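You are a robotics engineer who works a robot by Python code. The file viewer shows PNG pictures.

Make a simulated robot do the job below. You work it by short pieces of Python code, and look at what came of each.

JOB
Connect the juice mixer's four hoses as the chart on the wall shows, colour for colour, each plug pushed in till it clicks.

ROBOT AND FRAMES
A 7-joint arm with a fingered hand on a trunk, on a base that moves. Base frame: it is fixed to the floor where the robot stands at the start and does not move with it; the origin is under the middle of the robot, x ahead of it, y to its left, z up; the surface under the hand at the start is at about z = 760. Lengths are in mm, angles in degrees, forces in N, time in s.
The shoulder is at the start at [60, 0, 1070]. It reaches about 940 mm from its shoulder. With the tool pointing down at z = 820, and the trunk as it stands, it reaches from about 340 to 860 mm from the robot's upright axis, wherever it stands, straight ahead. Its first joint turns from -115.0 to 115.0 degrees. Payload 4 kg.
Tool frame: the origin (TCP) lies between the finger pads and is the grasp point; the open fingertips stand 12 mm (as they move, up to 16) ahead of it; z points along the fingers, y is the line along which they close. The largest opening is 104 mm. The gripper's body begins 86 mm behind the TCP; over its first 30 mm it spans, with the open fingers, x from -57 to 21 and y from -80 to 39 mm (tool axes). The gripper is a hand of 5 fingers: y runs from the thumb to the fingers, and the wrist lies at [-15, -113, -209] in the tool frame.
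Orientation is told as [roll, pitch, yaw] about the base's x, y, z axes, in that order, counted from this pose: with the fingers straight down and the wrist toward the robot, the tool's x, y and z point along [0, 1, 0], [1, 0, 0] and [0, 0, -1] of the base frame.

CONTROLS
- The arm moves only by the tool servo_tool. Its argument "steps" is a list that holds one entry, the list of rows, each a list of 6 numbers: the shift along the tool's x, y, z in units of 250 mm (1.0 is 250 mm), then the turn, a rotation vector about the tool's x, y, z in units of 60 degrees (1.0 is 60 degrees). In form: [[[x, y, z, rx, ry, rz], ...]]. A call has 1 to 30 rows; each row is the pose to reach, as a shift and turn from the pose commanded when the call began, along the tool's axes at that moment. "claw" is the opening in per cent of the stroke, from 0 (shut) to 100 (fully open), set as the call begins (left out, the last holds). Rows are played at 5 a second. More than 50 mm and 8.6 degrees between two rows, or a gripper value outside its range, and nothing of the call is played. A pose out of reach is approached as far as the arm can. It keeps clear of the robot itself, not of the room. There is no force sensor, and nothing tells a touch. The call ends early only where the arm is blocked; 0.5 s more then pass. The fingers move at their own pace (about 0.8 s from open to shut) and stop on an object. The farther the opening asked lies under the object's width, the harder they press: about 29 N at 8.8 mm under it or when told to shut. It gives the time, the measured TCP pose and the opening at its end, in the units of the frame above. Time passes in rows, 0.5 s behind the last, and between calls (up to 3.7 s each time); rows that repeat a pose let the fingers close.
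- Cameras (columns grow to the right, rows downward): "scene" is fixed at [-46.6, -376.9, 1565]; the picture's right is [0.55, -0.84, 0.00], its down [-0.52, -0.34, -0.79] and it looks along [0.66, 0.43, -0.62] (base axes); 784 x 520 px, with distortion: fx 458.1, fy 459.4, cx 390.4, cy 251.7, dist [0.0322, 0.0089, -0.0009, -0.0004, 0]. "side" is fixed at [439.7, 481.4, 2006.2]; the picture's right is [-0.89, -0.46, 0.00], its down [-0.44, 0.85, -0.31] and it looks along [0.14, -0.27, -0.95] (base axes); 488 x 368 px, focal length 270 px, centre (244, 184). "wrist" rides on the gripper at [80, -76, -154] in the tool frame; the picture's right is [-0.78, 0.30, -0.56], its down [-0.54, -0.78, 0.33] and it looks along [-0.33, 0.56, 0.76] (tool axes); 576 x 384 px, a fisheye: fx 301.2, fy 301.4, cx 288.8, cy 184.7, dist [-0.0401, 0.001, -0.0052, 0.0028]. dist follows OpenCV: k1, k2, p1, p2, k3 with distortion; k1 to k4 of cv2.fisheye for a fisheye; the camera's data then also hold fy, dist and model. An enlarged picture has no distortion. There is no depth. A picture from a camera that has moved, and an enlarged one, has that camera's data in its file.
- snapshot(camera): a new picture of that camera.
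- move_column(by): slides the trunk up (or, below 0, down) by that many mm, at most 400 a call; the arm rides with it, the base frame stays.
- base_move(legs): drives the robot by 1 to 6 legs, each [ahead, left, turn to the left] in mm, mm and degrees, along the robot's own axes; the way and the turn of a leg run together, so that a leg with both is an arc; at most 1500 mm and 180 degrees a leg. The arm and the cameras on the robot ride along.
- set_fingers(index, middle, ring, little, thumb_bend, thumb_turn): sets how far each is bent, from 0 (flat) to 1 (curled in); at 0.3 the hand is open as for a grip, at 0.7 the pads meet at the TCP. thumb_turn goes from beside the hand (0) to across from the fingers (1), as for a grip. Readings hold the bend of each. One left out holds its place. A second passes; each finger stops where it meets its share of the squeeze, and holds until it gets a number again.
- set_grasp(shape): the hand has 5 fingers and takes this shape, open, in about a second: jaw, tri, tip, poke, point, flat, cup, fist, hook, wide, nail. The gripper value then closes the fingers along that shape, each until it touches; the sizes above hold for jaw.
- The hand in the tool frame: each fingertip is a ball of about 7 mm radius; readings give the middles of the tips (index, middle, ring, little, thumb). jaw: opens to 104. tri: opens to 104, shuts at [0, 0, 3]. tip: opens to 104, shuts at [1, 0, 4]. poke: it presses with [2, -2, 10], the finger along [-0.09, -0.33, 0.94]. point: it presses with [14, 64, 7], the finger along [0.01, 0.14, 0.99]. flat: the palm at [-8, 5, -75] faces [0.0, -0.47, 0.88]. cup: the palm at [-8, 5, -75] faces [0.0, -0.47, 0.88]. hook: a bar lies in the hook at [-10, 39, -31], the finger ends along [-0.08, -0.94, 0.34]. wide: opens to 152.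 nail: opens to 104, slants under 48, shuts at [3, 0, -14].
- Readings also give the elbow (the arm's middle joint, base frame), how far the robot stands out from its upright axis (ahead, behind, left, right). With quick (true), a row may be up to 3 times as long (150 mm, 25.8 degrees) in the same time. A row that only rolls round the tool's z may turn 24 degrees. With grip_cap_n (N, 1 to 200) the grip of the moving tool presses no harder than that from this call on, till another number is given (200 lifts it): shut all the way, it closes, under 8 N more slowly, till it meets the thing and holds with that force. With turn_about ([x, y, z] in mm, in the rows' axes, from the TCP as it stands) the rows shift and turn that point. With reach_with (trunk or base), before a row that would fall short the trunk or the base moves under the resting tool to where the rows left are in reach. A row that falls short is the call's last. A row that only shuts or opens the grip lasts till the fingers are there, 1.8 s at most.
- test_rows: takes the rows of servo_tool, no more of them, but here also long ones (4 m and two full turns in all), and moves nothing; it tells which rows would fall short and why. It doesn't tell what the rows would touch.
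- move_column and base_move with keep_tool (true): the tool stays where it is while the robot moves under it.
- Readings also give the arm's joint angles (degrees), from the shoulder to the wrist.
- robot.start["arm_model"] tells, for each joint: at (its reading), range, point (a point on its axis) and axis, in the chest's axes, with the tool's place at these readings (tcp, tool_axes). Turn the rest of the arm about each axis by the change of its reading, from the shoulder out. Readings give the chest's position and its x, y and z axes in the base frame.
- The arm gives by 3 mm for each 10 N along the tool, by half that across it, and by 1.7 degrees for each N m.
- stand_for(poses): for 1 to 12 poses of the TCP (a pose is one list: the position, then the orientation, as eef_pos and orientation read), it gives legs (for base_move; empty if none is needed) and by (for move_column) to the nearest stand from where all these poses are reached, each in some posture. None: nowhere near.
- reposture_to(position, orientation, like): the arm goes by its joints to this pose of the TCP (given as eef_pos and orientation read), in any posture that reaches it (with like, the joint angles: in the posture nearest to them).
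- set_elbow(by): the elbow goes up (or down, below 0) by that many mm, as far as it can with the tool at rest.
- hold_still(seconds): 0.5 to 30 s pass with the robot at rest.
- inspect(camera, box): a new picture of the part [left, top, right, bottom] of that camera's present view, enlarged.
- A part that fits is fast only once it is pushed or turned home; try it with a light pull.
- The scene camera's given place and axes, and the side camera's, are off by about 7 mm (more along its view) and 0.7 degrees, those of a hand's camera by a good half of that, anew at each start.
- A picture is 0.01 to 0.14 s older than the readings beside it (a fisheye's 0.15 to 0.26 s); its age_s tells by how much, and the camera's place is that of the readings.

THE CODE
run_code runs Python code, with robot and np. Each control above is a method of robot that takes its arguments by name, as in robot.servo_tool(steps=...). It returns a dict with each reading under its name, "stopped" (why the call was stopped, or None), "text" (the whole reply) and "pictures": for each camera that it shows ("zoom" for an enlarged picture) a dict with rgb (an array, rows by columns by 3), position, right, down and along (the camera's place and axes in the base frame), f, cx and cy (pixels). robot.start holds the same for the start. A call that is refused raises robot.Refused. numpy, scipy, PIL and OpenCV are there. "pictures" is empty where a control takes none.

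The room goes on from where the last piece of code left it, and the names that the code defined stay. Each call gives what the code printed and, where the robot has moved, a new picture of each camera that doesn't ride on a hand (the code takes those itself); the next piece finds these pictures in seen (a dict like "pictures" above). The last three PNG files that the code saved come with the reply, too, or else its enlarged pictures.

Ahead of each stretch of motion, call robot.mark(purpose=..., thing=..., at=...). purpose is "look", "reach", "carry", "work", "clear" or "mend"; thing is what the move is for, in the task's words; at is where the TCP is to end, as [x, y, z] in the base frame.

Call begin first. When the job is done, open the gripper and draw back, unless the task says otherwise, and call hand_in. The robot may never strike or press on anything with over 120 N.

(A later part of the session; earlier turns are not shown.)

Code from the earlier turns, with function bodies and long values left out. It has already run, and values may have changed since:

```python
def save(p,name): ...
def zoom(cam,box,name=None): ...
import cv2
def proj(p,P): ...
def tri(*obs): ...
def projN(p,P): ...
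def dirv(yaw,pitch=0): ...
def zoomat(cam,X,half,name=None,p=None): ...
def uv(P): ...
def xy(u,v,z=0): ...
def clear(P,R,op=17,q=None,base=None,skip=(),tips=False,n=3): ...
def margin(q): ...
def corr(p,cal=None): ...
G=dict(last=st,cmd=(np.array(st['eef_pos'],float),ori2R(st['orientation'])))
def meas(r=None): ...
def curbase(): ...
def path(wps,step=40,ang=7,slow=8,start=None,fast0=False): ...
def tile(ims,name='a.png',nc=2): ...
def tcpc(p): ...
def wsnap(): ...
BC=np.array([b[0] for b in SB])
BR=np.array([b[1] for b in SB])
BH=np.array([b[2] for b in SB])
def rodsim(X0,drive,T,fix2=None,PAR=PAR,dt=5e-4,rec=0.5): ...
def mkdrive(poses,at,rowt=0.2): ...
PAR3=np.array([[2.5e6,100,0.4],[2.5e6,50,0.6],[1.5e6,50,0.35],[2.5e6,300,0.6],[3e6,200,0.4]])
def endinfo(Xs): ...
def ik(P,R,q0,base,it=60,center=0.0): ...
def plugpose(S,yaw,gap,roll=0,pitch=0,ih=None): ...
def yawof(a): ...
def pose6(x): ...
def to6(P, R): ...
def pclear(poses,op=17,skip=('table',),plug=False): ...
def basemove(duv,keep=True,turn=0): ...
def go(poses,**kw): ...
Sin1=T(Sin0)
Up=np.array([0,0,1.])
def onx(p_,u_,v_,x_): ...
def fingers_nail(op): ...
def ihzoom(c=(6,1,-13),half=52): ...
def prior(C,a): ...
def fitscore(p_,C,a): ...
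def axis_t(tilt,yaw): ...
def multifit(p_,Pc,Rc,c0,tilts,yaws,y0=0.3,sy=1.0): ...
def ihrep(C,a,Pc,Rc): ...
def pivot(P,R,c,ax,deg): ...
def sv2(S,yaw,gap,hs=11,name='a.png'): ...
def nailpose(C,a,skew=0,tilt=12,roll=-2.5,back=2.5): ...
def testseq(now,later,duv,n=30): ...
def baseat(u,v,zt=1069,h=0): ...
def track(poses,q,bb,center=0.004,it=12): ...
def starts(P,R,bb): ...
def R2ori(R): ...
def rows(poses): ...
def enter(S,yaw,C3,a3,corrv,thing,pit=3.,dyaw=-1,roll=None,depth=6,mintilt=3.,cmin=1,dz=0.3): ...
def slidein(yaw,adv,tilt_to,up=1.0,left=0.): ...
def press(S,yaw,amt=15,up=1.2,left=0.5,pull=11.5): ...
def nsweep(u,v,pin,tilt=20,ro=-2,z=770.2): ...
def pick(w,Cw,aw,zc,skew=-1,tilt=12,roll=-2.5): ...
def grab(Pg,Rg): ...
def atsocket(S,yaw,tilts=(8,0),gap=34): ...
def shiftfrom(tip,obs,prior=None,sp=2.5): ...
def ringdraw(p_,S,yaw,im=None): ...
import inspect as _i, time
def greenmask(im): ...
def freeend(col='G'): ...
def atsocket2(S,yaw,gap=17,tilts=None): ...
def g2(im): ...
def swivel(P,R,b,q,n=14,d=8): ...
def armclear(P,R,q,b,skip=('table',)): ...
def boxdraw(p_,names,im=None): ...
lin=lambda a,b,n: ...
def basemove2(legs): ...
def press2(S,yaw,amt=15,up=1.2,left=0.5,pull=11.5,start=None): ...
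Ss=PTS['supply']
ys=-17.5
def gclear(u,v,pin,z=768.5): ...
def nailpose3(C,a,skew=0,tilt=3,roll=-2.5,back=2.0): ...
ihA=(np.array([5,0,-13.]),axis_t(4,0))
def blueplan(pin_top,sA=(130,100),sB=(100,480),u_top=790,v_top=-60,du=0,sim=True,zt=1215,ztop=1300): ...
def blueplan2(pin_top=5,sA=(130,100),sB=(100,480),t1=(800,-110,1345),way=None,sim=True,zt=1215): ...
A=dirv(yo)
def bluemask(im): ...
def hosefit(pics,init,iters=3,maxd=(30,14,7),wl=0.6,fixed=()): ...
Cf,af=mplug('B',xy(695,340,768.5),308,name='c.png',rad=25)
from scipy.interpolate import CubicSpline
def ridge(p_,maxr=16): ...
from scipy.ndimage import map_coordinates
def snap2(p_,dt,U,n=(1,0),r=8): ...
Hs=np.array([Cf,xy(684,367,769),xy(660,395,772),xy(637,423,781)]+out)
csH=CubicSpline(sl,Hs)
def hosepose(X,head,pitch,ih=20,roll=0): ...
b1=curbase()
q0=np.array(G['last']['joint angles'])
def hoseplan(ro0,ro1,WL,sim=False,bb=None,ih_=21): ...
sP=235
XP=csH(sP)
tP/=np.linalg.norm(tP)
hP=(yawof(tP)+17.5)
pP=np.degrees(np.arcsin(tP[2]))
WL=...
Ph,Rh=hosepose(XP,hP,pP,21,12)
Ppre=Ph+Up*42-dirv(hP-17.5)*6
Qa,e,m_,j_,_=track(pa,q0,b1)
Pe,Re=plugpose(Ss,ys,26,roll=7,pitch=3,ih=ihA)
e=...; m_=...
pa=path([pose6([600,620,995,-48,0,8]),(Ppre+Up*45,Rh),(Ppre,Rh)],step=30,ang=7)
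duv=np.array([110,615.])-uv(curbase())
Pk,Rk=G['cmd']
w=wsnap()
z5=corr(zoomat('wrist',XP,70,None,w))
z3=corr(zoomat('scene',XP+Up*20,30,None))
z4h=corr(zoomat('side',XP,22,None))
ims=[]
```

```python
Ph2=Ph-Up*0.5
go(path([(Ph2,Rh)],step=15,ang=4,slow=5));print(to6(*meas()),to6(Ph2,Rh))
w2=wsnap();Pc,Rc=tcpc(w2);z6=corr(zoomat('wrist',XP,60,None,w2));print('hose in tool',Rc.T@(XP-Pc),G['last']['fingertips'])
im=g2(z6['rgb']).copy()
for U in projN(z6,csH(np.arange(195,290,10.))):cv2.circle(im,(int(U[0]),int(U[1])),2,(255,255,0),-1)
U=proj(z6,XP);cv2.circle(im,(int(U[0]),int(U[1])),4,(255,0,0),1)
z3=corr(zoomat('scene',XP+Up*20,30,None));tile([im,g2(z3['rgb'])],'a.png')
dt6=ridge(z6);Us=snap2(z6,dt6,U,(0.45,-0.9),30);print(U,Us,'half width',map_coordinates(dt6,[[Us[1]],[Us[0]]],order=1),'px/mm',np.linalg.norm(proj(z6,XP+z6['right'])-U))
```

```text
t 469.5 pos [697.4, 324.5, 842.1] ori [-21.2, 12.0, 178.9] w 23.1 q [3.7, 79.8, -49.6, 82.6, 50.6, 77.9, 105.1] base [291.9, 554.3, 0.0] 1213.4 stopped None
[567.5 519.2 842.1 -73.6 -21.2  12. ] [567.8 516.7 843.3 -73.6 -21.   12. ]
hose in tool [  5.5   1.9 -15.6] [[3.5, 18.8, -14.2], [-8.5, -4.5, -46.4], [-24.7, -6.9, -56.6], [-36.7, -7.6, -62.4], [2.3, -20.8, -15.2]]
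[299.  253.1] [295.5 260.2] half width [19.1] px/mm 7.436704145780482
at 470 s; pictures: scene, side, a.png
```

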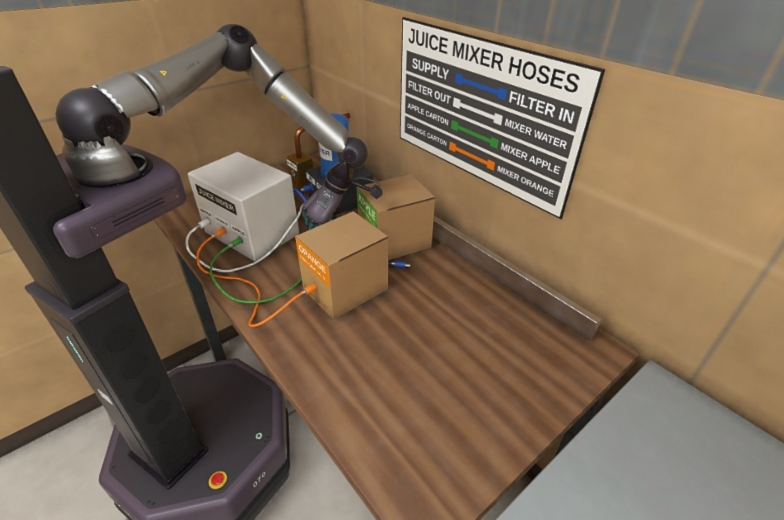

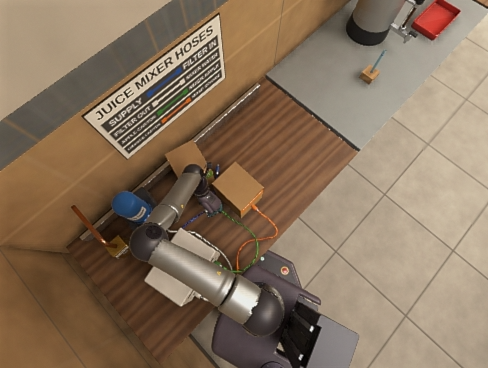

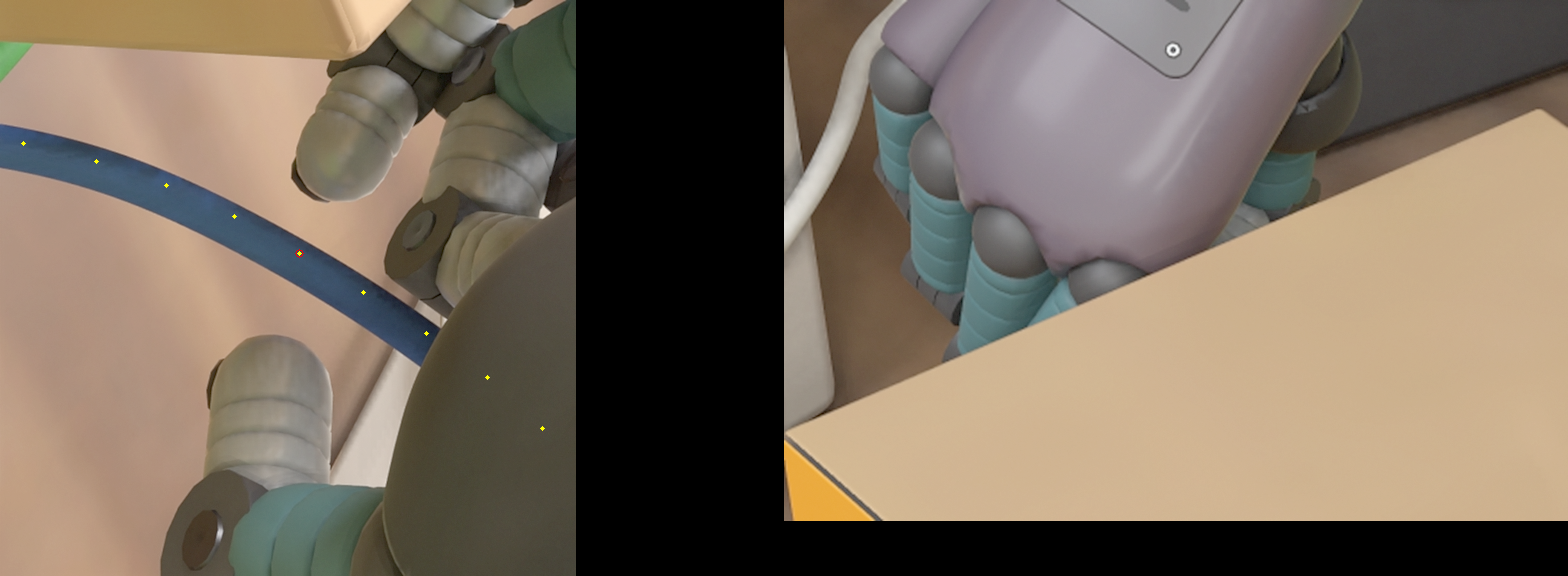

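```python
P0_,R0_=G['cmd'];Pn=P0_+R0_@np.array([0,0.8,-1.7])
go([(Pn,R0_)]);go([(Pn,R0_)]*2,claw=0,grip_cap_n=15);print(G['last']['fingertips'])
w2=wsnap();z6=corr(zoomat('wrist',XP,45,None,w2));save(g2(z6['rgb']),'a.png')
```

```text
t 470.8 pos [697.1, 323.3, 843.5] ori [-21.2, 12.0, 178.9] w 23.1 q [3.8, 79.7, -49.7, 82.9, 50.5, 77.9, 104.8] base [291.9, 554.3, 0.0] 1213.4 stopped None
t 472.7 pos [696.2, 323.2, 844.3] ori [-21.2, 12.0, 178.9] w 0.2 q [3.8, 79.6, -49.7, 82.9, 50.4, 77.9, 104.8] base [291.9, 554.3, 0.0] 1213.4 stopped None
[[4.8, 4.6, -12.7], [-7.9, -3.3, -50.5], [-25.7, -6.5, -58.6], [-35.8, -8.1, -64.7], [2.4, -11.1, -15.2]]
at 473 s; pictures: scene, side, a.png
```

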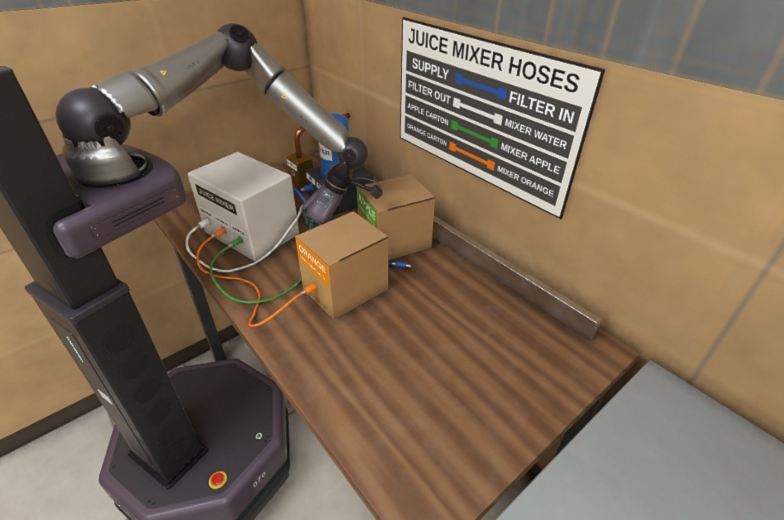

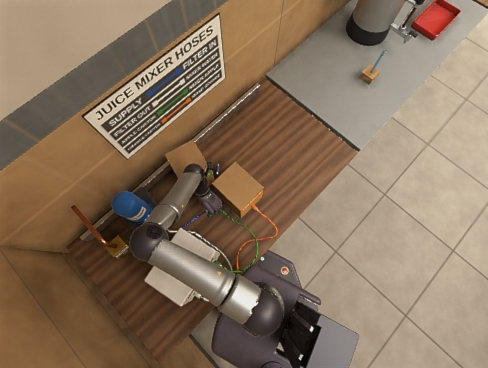

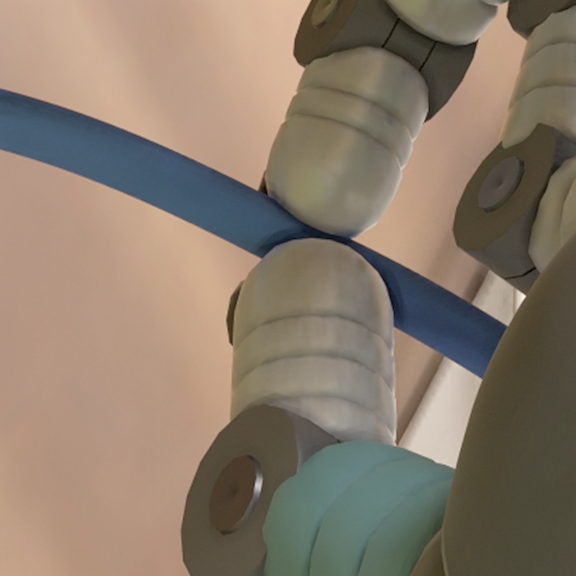

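```python
z6a=z6;P0_,R0_=G['cmd']
go([(P0_+Up*s_,R0_) for s_ in (4,10,15)]);print(G['last']['fingertips'])
w2=wsnap();Pc,Rc=tcpc(w2);z6=corr(zoomat('wrist',Pc+Rc@np.array([5.5,1.9,-14]),45,None,w2));tile([g2(z6a['rgb']),g2(z6['rgb'])],'a.png')
```

```text
t 473.8 pos [696.4, 323.6, 858.9] ori [-21.2, 12.0, 178.9] w 0.2 q [3.3, 77.8, -50.4, 84.0, 49.5, 78.8, 104.6] base [291.9, 554.3, 0.0] 1213.3 stopped None
[[4.8, 4.6, -12.7], [-7.7, -3.0, -58.2], [-25.9, -4.8, -65.3], [-37.5, -6.2, -70.1], [2.4, -11.1, -15.2]]
at 474 s; pictures: scene, side, a.png
```

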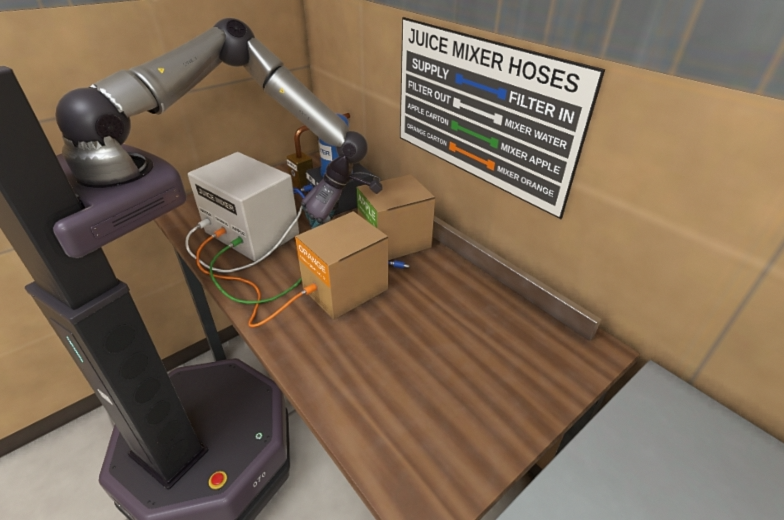

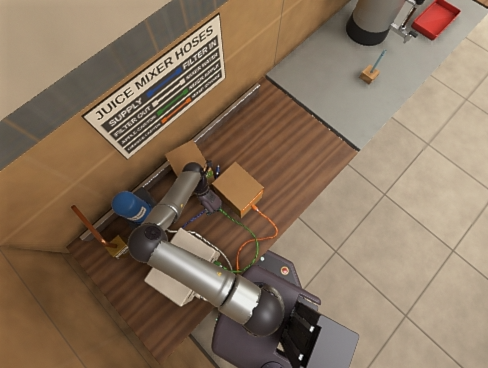

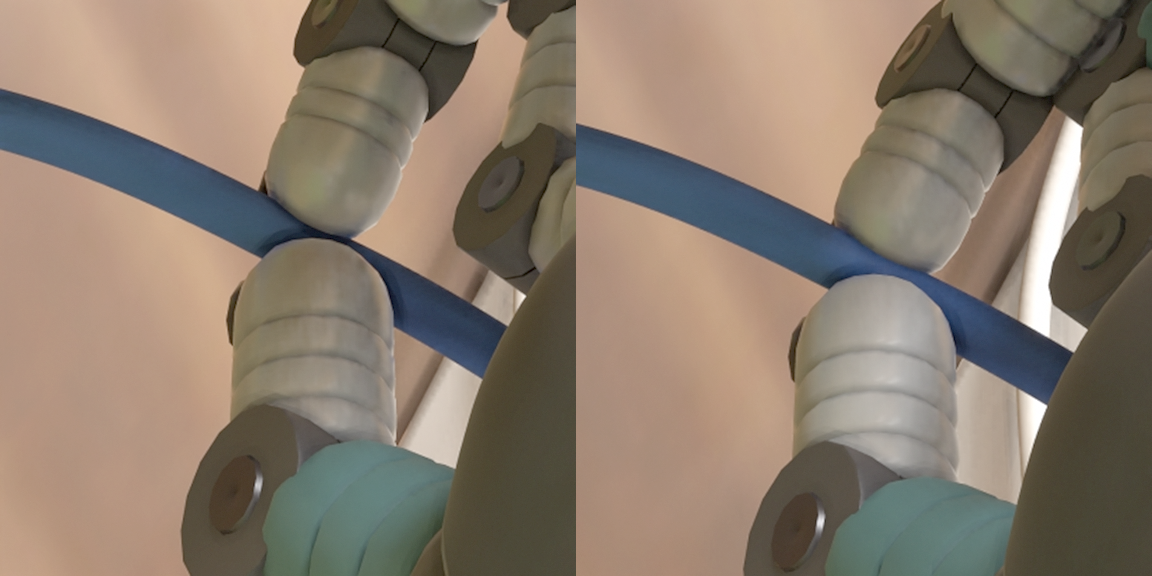

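```python
WL=[(564,520,918,-68,-18),(563,533,1000,-68,15),(564,541,1048,-72,34)]
pl=path([hosepose(xy(*x[:3]),x[3],x[4],21,12+i) for i,x in enumerate(WL)],step=24,ang=6,slow=10)
Ql,e,m_,j_,_=track(pl,np.array(G['last']['joint angles']),curbase());print(e,m_,Ql[-1].round(),pclear(pl,8).min())
go(pl);print(G['last']['fingertips'])
w2=wsnap();Pc,Rc=tcpc(w2);z6=corr(zoomat('wrist',Pc+Rc@np.array([5.5,1.9,-14]),45,None,w2))
z3=corr(zoomat('scene',xy(590,450,960),90,None));z4=corr(zoomat('side',xy(590,450,960),60,None));tile([z3['rgb'],cv2.resize(z4['rgb'],None,fx=1.4,fy=1.4),g2(z6['rgb']),w2['rgb']],'a.png')
```

```text
0.0024892927438863195 12.851210229618772 [-47.  95. -87. 103.  43.  72. 159.] 24.150061779400573
t 478.1 pos [703.3, 338.2, 1037.1] ori [55.0, 13.9, -179.8] w 0.2 q [-46.7, 90.6, -83.0, 103.2, 38.5, 69.2, 162.7] base [291.9, 554.3, 0.0] 1214.0 stopped None
[[4.8, 4.6, -12.7], [-7.7, -3.0, -58.2], [-25.4, -4.1, -65.1], [-37.5, -6.2, -70.1], [2.4, -11.1, -15.2]]
at 478 s; pictures: scene, side, a.png
```

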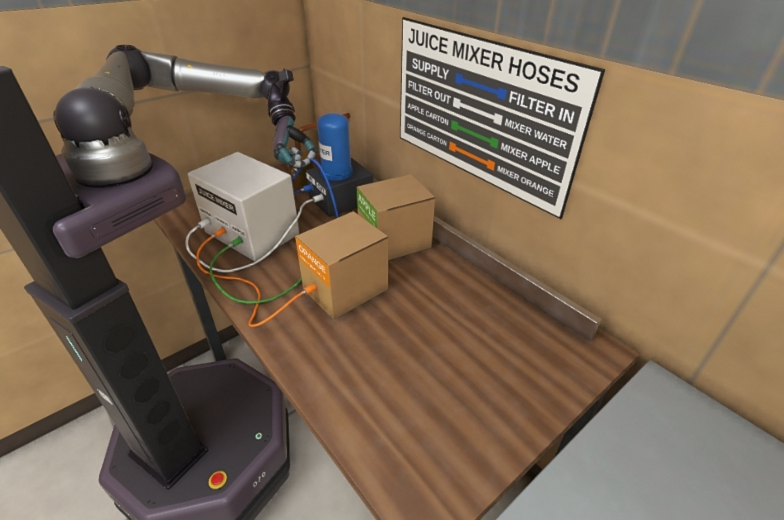

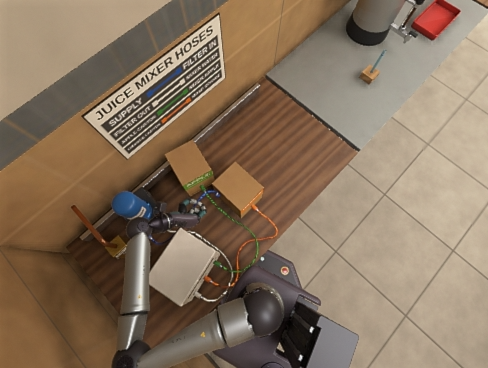

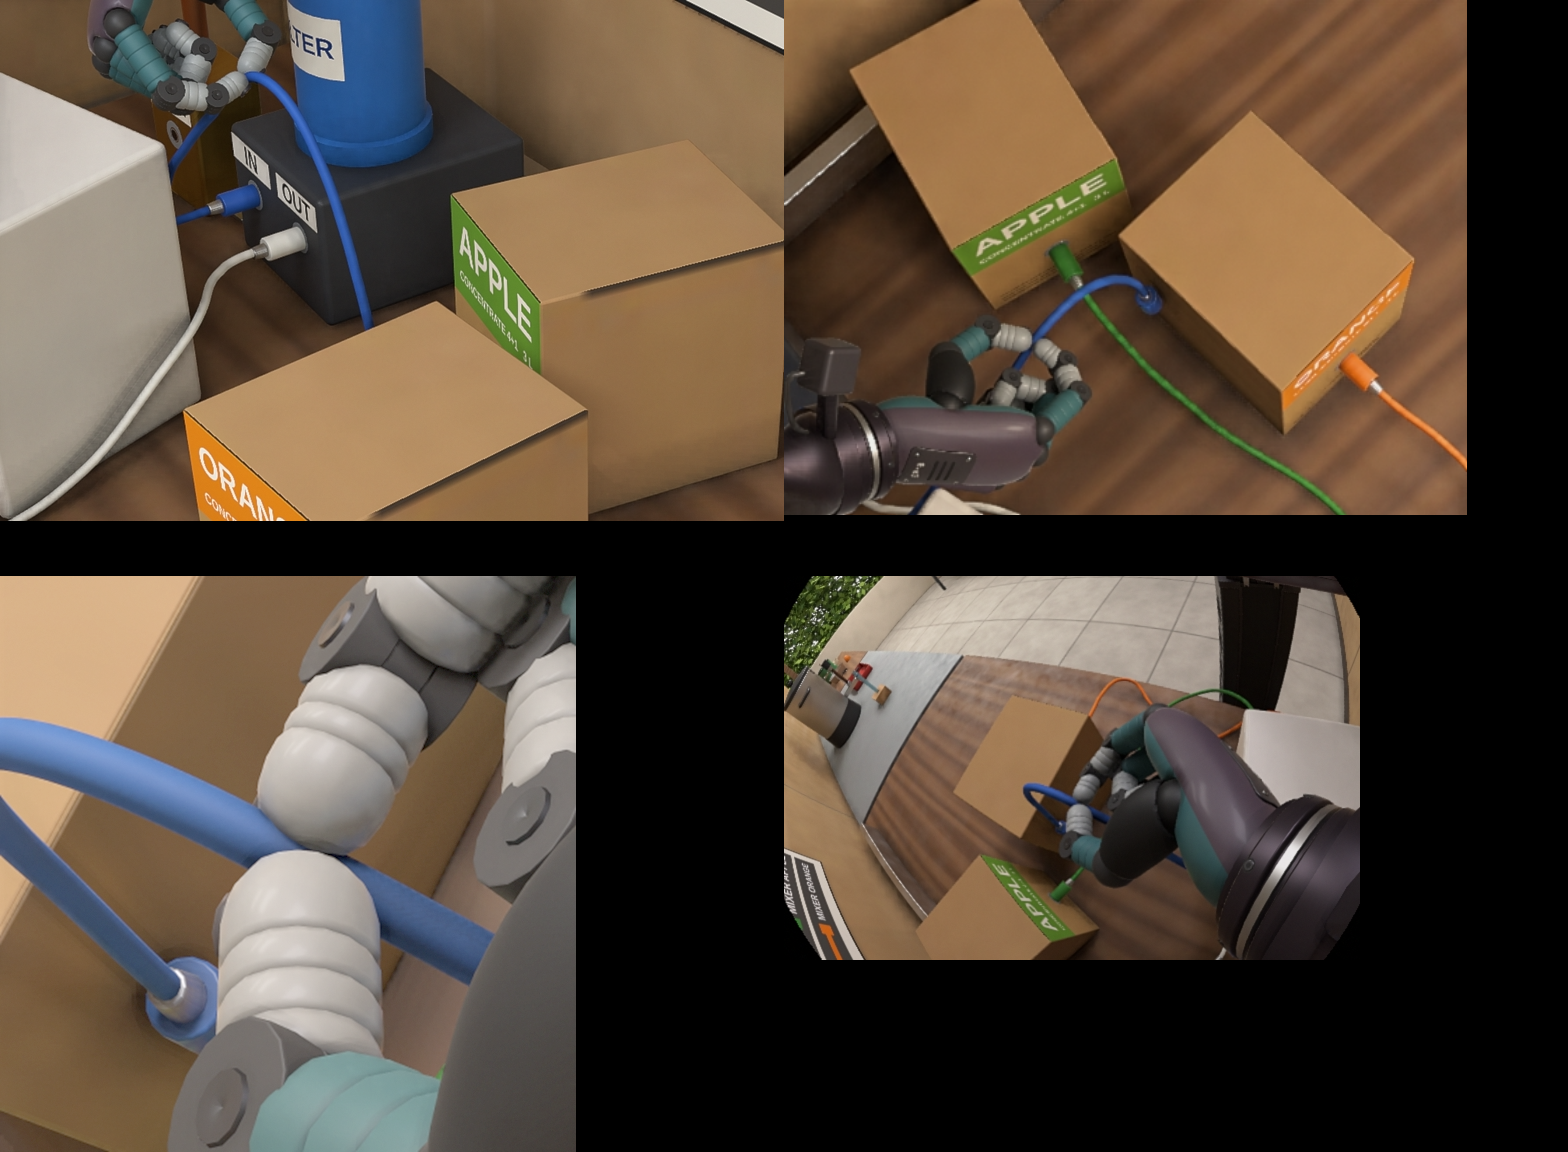

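```python
zS=corr(zoom('side',[160,165,300,310]));zW=corr(zoom('wrist',[200,40,480,320])) if 0 else None
zC=corr(zoom('scene',[170,160,400,335]))
im=cv2.resize(zS['rgb'],None,fx=2,fy=2,interpolation=cv2.INTER_CUBIC)
for u in range(300,701,50):
    U=projN(zS,np.array([xy(u,v,763) for v in (400,700)]))*2;cv2.line(im,tuple(U[0].astype(int)),tuple(U[1].astype(int)),(255,255,255),1,cv2.LINE_AA);cv2.putText(im,'u%d'%u,tuple(U[0].astype(int)),0,0.45,(255,255,0),1)
for v in range(400,701,50):
    U=projN(zS,np.array([xy(u,v,763) for u in (300,700)]))*2;cv2.line(im,tuple(U[0].astype(int)),tuple(U[1].astype(int)),(255,255,255),1,cv2.LINE_AA);cv2.putText(im,'v%d'%v,tuple(U[0].astype(int)),0,0.45,(0,255,255),1)
tile([im,zC['rgb']],'a.png')
def gclear2(u,v,pin,bb=None):
    best=(-99,)
    for tl in (4,12):
        P_,R_=nailpose(xy(u,v,768.5),dirv(pin-17.5),0,tl,-2.5)
        c=clear(P_,R_,25,skip=('table',),tips=True,n=1)[0];best=max(best,(c[1],tl,c[0]))
    return best
for pin in (-150,-130,-110,-90,-70,-50,-30,-10,10):
    print('pin',pin,' u:',list(range(340,661,40)))
    for v in (490,515,540,565,590):print('   v',v,[gclear2(u,v,pin)[0] for u in range(340,661,40)])
```

```text
pin -150  u: [340, 380, 420, 460, 500, 540, 580, 620, 660]
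   v 490 [-11, -41, -43, -43, -43, -28, -32, -55, -69]
   v 515 [-11, -25, -25, -26, -26, -23, -32, -51, -69]
   v 540 [-4, -5, -5, -17, -18, -18, -29, -45, -60]
   v 565 [9, -7, -2, 5, 7, -4, -16, -41, -47]
   v 590 [-2, -31, -22, -18, -9, 0, -11, -34, -29]
pin -130  u: [340, 380, 420, 460, 500, 540, 580, 620, 660]
   v 490 [-11, -11, -23, -23, -23, -23, -40, -55, -69]
   v 515 [11, 9, -16, -23, -23, -23, -34, -55, -55]
   v 540 [18, 4, -9, -10, -10, -14, -28, -43, -34]
   v 565 [7, -15, -12, -3, 3, -2, -26, -21, -23]
   v 590 [-12, -28, -36, -27, -18, -9, -7, 1, -23]
pin -110  u: [340, 380, 420, 460, 500, 540, 580, 620, 660]
   v 490 [19, -13, -23, -23, -23, -23, -39, -55, -47]
   v 515 [27, -13, -15, -15, -16, -16, -33, -32, -31]
   v 540 [20, -2, -1, 8, 9, -4, -13, -23, -23]
   v 565 [-2, -17, -20, -11, -2, 5, 11, -23, -23]
   v 590 [-24, -33, -40, -35, -26, -17, 6, -17, -23]
pin -90  u: [340, 380, 420, 460, 500, 540, 580, 620, 660]
   v 490 [0, -12, -12, -12, -13, -5, -22, -31, -36]
   v 515 [8, 13, 13, 13, 12, 15, -13, -23, -23]
   v 540 [6, 3, 4, 12, 15, 23, -7, -23, -23]
   v 565 [-18, -18, -20, -12, -3, 6, -1, -23, -19]
   v 590 [-43, -39, -41, -36, -27, -18, -9, -4, -3]
pin -70  u: [340, 380, 420, 460, 500, 540, 580, 620, 660]
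   v 490 [2, 1, 7, 16, 22, 18, -21, -23, -23]
   v 515 [-9, 0, 9, 19, 25, 24, -15, -23, -23]
   v 540 [-33, -24, -15, -6, 10, 18, -9, -17, -8]
   v 565 [-54, -45, -39, -30, -11, 3, 5, -5, -2]
   v 590 [-66, -66, -58, -48, -33, -19, -7, -10, -19]
pin -50  u: [340, 380, 420, 460, 500, 540, 580, 620, 660]
   v 490 [-22, -13, -4, 5, 15, 11, -11, -23, -22]
   v 515 [-41, -37, -28, -19, -10, 16, -4, -7, 2]
   v 540 [-47, -55, -45, -43, -30, 0, 12, 17, 4]
   v 565 [-50, -71, -63, -58, -44, -17, 8, 7, -19]
   v 590 [-50, -77, -80, -71, -55, -32, -10, -2, -40]
pin -30  u: [340, 380, 420, 460, 500, 540, 580, 620, 660]
   v 490 [6, -32, -31, -22, -13, -4, -6, -3, 7]
   v 515 [1, -38, -45, -44, -37, -26, 9, 21, 18]
   v 540 [-5, -44, -60, -58, -51, -35, 0, 37, 19]
   v 565 [-25, -50, -74, -71, -66, -43, -8, 24, 6]
   v 590 [-36, -50, -77, -85, -76, -44, -17, 11, 1]
pin -10  u: [340, 380, 420, 460, 500, 540, 580, 620, 660]
   v 490 [26, 15, -24, -36, -27, -17, -8, 4, 18]
   v 515 [2, 2, -30, -48, -44, -42, -32, 5, 18]
   v 540 [-23, -22, -36, -60, -58, -54, -35, 4, 21]
   v 565 [-29, -38, -43, -72, -71, -66, -35, 3, 24]
   v 590 [-35, -53, -53, -79, -85, -68, -32, -2, 4]
pin 10  u: [340, 380, 420, 460, 500, 540, 580, 620, 660]
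   v 490 [18, 5, 12, -17, -25, -16, -7, 2, 5]
   v 515 [9, -20, -11, -25, -44, -40, -31, -22, 6]
   v 540 [4, -35, -35, -34, -58, -52, -44, -37, 2]
   v 565 [-2, -41, -53, -52, -71, -64, -58, -31, 8]
   v 590 [-8, -47, -53, -53, -84, -75, -62, -26, -5]
at 478 s; pictures: a.png
```

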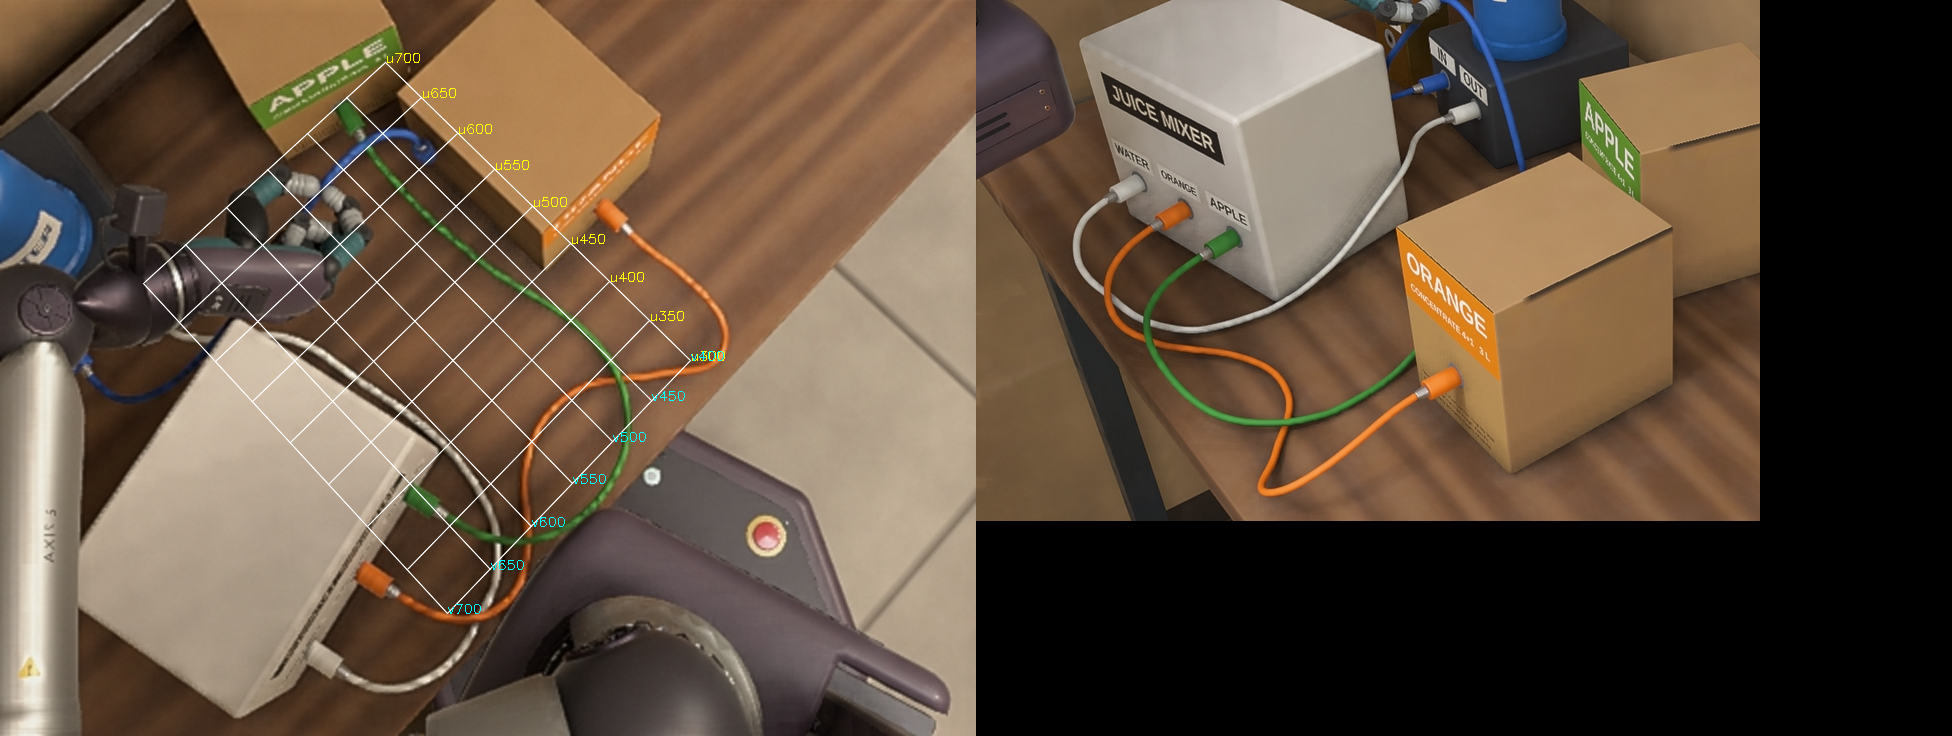

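```python
b1=curbase();qn=np.array(G['last']['joint angles'])
def gclear3(u,v,pin,bb=None,z=768.5,tilts=(4,12,19),skews=(-8,0,8),full=False):
    bb=bb or b1;c_=[]
    for tl in tilts:
        for sk in skews:
            P_,R_=nailpose(xy(u,v,z),dirv(pin-17.5),sk,tl,-2);P_[2]+=z-768.5
            c=clear(P_,R_,25,skip=('table',),tips=True,n=1)[0];c_.append((c[1],tl,sk,c[0],P_,R_))
    c_.sort(key=lambda x:-x[0]);best=(-99,)
    for c in c_[:3]:
        if c[0]<=best[0]:break
        if c[0]>-5:
            q_,e=ik(c[4],c[5],[-28,98,-52,84,25,55,120],bb,it=14,center=0.0);a_=armclear(c[4],c[5],q_,bb)
        else:a_=('',99)
        best=max(best,(min(c[0],a_[1]),c[1],c[2],c[3] if c[0]<a_[1] else 'arm '+a_[0]))
    return best if full else best[0]
for pin in (-65,-50,-35,-20,-5,10):
    print('pin',pin,' u:',list(range(580,741,20)))
    for v in (520,540,560,580,600):print('   v',v,[gclear3(u,v,pin) for u in range(580,741,20)])
z4=corr(zoomat('side',xy(590,450,900),20,None));w2=wsnap();z6=corr(zoomat('wrist',xy(595,446,865),40,None,w2));tile([cv2.resize(z4['rgb'],None,fx=1.5,fy=1.5),g2(z6['rgb'])],'a.png')
```

```text
pin -65  u: [580, 600, 620, 640, 660, 680, 700, 720, 740]
   v 520 [9, -3, 0, 4, 1, -5, -6, -15, -20]
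   v 540 [12, 17, 13, 4, 0, 3, -4, -2, -5]
   v 560 [8, 15, 9, -1, 2, -3, -4, 2, 6]
   v 580 [3, 8, -3, -1, -6, -9, -7, 2, 1]
   v 600 [-15, -5, -6, -21, -22, -18, -10, -10, -11]
pin -50  u: [580, 600, 620, 640, 660, 680, 700, 720, 740]
   v 520 [8, 8, 16, 24, 15, 0, -9, -18, -28]
   v 540 [12, 18, 28, 18, 6, 1, -5, -7, -14]
   v 560 [12, 20, 22, 9, -3, -8, -14, -12, -3]
   v 580 [0, 9, 9, 7, -8, -27, -23, -14, -18]
   v 600 [-15, -5, -2, 5, -7, -27, -41, -29, -16]
pin -35  u: [580, 600, 620, 640, 660, 680, 700, 720, 740]
   v 520 [7, 16, 23, 28, 23, 5, -5, -22, -34]
   v 540 [8, 25, 32, 29, 24, 13, -3, -18, -22]
   v 560 [5, 20, 24, 25, 14, 1, -6, -23, -16]
   v 580 [-7, 7, 16, 20, 11, -4, -12, -29, -33]
   v 600 [-18, -5, 7, 12, 6, -3, -15, -29, -45]
pin -20  u: [580, 600, 620, 640, 660, 680, 700, 720, 740]
   v 520 [1, 16, 21, 33, 25, 7, -7, -27, -38]
   v 540 [-4, 15, 33, 36, 28, 14, -2, -17, -29]
   v 560 [-10, 9, 24, 27, 22, 16, -1, -11, -13]
   v 580 [-18, -2, 15, 19, 14, 10, -1, -10, -11]
   v 600 [-25, -9, 5, 12, 6, -4, -11, -15, -14]
pin -5  u: [580, 600, 620, 640, 660, 680, 700, 720, 740]
   v 520 [-29, -9, 7, 22, 16, 7, -12, -31, -46]
   v 540 [-30, -10, 9, 25, 21, 11, -8, -26, -31]
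   v 560 [-32, -12, 8, 27, 23, 15, -2, -16, -12]
   v 580 [-31, -12, 3, 19, 15, 11, 2, -2, -5]
   v 600 [-34, -17, -2, 5, 3, -4, -12, -17, -16]
pin 10  u: [580, 600, 620, 640, 660, 680, 700, 720, 740]
   v 520 [-25, -21, -16, -3, 11, -1, -20, -39, -47]
   v 540 [-43, -39, -20, 0, 16, 3, -15, -32, -30]
   v 560 [-54, -36, -16, 3, 19, 8, -10, -13, -11]
   v 580 [-51, -32, -13, 7, 3, 3, 0, -2, -3]
   v 600 [-47, -28, -13, 0, 1, -7, -5, -10, -21]
at 478 s; pictures: a.png
```

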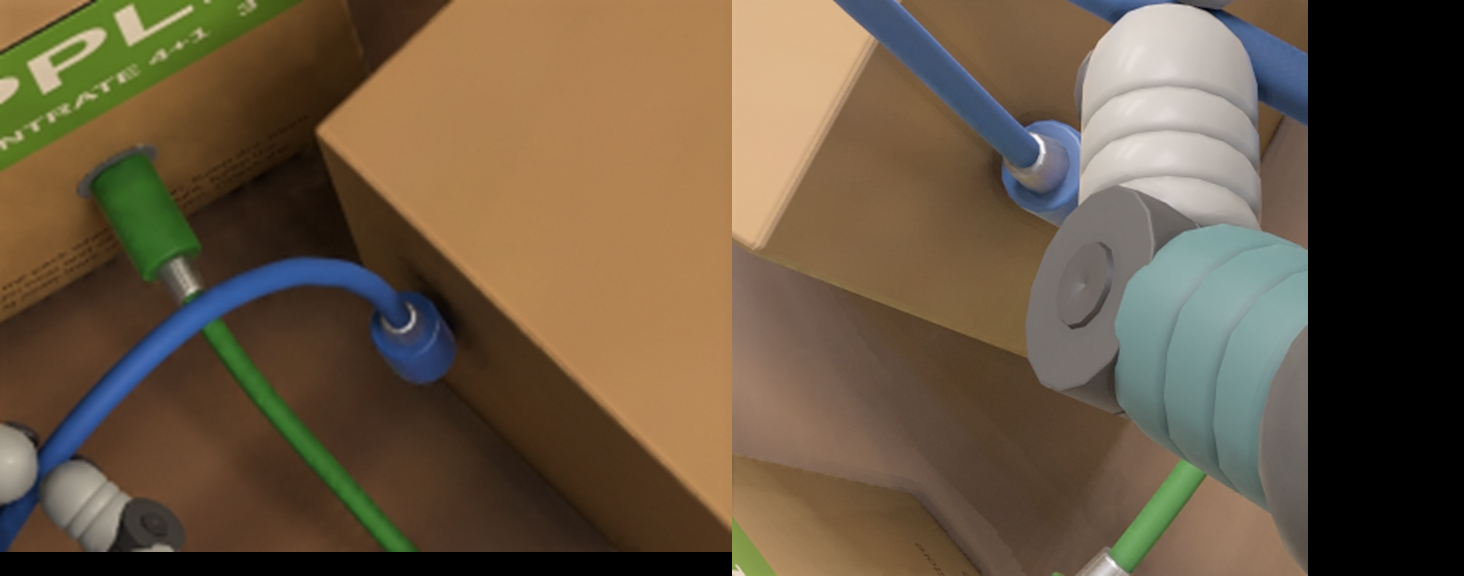

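```python
Xf,e=tri((z4,400/1.5,318/1.5),(z6,1045-732,165));print('ferrule top',uv(Xf),Xf[2],e)
def poly(pts,step=12):
    pts=np.array(pts);dl=np.r_[0,np.cumsum(np.linalg.norm(np.diff(pts,axis=0),axis=1))];return CubicSpline(dl,pts)(np.arange(0,dl[-1],step))
WH=poly([xy(676,689,820),xy(650,692,820),xy(610,680,816),xy(572,645,808),xy(520,620,792),xy(460,600,772),xy(400,592,764),xy(350,610,764)],5)
GH=poly([xy(665,468,820),xy(640,474,820),xy(590,483,806),xy(530,483,785),xy(470,472,768),xy(400,458,766),xy(345,465,772)],5)
OH=np.vstack([WH,GH])
from scipy.spatial import cKDTree
OHT=cKDTree(OH)
def rodsim2(X0,clamp,T,PAR,k=10,trel=1e9,dt=5e-4,rec=0.5,damp=3.0):
    """node 0 pin tip, 1 plug centre, last two fixed; clamp(t)->(P,dir toward the free end) drives nodes k,k+1 till trel"""
    B=len(PAR);X=np.array(np.broadcast_to(X0,(B,)+np.shape(X0)[-2:]),float);N=X.shape[1];V=np.zeros_like(X);l=25.
    m=np.full((B,N),l);m[:,1]+=PAR[:,1]*0.8;m[:,0]+=PAR[:,1]*0.2;kb=np.repeat((PAR[:,0]*9810/l**3)[:,None],N-2,1);kb[:,0]*=4;kb=kb[...,None];mu=PAR[:,2][:,None];out=[]
    rad=np.full(N,2.7);rad[0]=3.6;rad[1]=8.5
    for s in range(int(T/dt)):
        t=s*dt;on=t<trel
        if s%4==0 and on:
            P,a=clamp(t);tg=np.array([P+a*l/2,P-a*l/2]);vt=(tg-X[:,k:k+2])/(4*dt)
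        if on:V[:,k:k+2]=vt
        e=X[:,1:]-X[:,:-1];L=np.sqrt((e*e).sum(2,keepdims=True));u=e/L;dv=V[:,1:]-V[:,:-1]
        fs=(2.5e7*(L-l)+3e3*(dv*u).sum(2,keepdims=True))*u
        c=kb*((e[:,1:]-e[:,:-1])+0.0008*(dv[:,1:]-dv[:,:-1]))
        F=np.zeros_like(X);F[:,:-1]+=fs;F[:,1:]-=fs;F[:,:-2]-=c;F[:,1:-1]+=2*c;F[:,2:]-=c
        V+=dt*(F/m[...,None]-damp*V);V[...,2]-=dt*9810
        if s%5==0:
            Lc=np.einsum('bnki,kij->bnkj',X[:,:,None]-BC,BR);d=np.abs(Lc)-BH;dp=np.maximum(d,0);ds=np.sqrt((dp*dp).sum(3))
            inside=ds<1e-9;nn=np.where(inside[...,None],d==d.max(3,keepdims=True),dp/np.maximum(ds,1e-9)[...,None])*np.sign(Lc);ds=np.where(inside,d.max(3),ds)
            nw=np.einsum('bnkj,kij->bnki',nn,BR);kk=ds[...,:-1].argmin(2)[...,None]
            dh,ih_=OHT.query(X.reshape(-1,3));nh=(X-OH[ih_].reshape(X.shape));dh=dh.reshape(B,N);nh=nh/np.maximum(dh,1e-6)[...,None]
            CN=[np.take_along_axis(nw,kk[...,None],2)[:,:,0],nw[:,:,-1],nh];CD=[np.take_along_axis(ds,kk,2)[...,0]-rad-3,ds[...,-1]-rad,dh-13.5];Xc=X.copy()
        for n_,d_,f_ in zip(CN,CD,(1,1,0.5)):
            g=d_+((X-Xc)*n_).sum(2);vn=(V*n_).sum(2);j=np.maximum(0,-vn-np.where(g>0,g/dt,g*0.02/dt))
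            vt_=V-vn[...,None]*n_;sp=np.sqrt((vt_*vt_).sum(2))+1e-9
            V+=j[...,None]*n_-vt_*np.minimum(1,f_*mu*j/sp)[...,None]
        if on:V[:,k:k+2]=vt
        V[:,-2:]=0;X+=V*dt
        if s%int(rec/dt)==0:out.append(X.copy())
    out.append(X.copy());return np.array(out)
print(BC.round(),BH.round())
pts=np.array([Cf+af*25]+list(Hs)+[xy(560,680,900),xy(552,730,865),xy(575,772,830),xy(615,782,820),Sin1-A*38,Sin1-A*13]);dl=np.r_[0,np.cumsum(np.linalg.norm(np.diff(pts,axis=0),axis=1))];print(dl[-1])
X0f=CubicSpline(dl,pts)(np.linspace(0,dl[-1],27));X0f[-1]=Sin1-A*13;X0f[-2]=Sin1-A*38
PARN=np.array([[2.5e6,300,0.6],[2.5e6,600,0.6],[1.5e6,300,0.6],[1.5e6,600,0.6],[1e6,300,0.6],[4e6,900,0.6]])
def clampdrive(poses,ih_=21):
    return mkdrive([(P_+R_@np.array([3,-0.5,-13.6]),R_) for P_,R_ in poses],axis_t(ih_,0))
d_,T_=clampdrive([(Ph,Rh)]*3+pl);t0=time.time();o=rodsim2(X0f,d_,T_+1.5,PARN);print(time.time()-t0)
for x,p_ in zip(o[-1],PARN):print(p_,uv(x[2]).round(),x[2,2].round(),'tip',uv(x[0]).round(),x[0,2].round(),'start plug',uv(o[1][0][1]).round())
Xnow=o[-1]
```

```text
ferrule top [582.2 449. ] 883.7174617491058 [0.8, 0.8]
[[657. 572. 830.]
 [617. 190. 816.]
 [856. 196. 816.]
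 [953. 459. 782.]
 [952. 636. 785.]
 [700. 220. 740.]] [[ 83. 114. 130.]
 [ 84.  69. 116.]
 [ 84.  68. 116.]
 [ 84.  69.  82.]
 [ 31.  34.  85.]
 [340. 660.  20.]]
677.7702177355412
7.989073276519775
[2500000.      300.        0.6] [589. 447.] 899.0 tip [592. 447.] 849.0 start plug [705. 344.]
[2500000.      600.        0.6] [578. 450.] 890.0 tip [578. 446.] 840.0 start plug [705. 344.]
[1500000.      300.        0.6] [578. 451.] 890.0 tip [578. 447.] 840.0 start plug [705. 344.]
[1500000.      600.        0.6] [574. 472.] 876.0 tip [574. 471.] 826.0 start plug [705. 344.]
[1000000.      300.        0.6] [575. 469.] 878.0 tip [575. 468.] 828.0 start plug [705. 344.]
[4000000.      900.        0.6] [581. 449.] 893.0 tip [583. 446.] 842.0 start plug [705. 344.]
at 478 s; pictures: none, as the robot has not moved
```

```python
import inspect as _i
print(PARN, np.shape(Xnow))
print(G['last']['joint angles'],uv(G['cmd'][0]),G['cmd'][0], curbase())
```

```text
[[2500000.      300.        0.6]
 [2500000.      600.        0.6]
 [1500000.      300.        0.6]
 [1500000.      600.        0.6]
 [1000000.      300.        0.6]
 [4000000.      900.        0.6]] (6, 27, 3)
[-46.7, 90.6, -83.0, 103.2, 38.5, 69.2, 162.7] [568.8 532.7] [ 702.7  337.  1037.9] (291.9, 554.3, 0.0, 1214.0)
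at 478 s; pictures: none, as the robot has not moved
```

```python
from PIL import Image
for c in ['scene','side','wrist']:
    r=robot.snapshot(camera=c);p=r['pictures'][c]
    Image.fromarray(np.asarray(p['rgb']).astype(np.uint8)).resize((int(p['rgb'].shape[1]*1.8),int(p['rgb'].shape[0]*1.8)),Image.LANCZOS).save(c+'_now.png')
```

```text
at 478 s; pictures: scene_now.png, side_now.png, wrist_now.png
```

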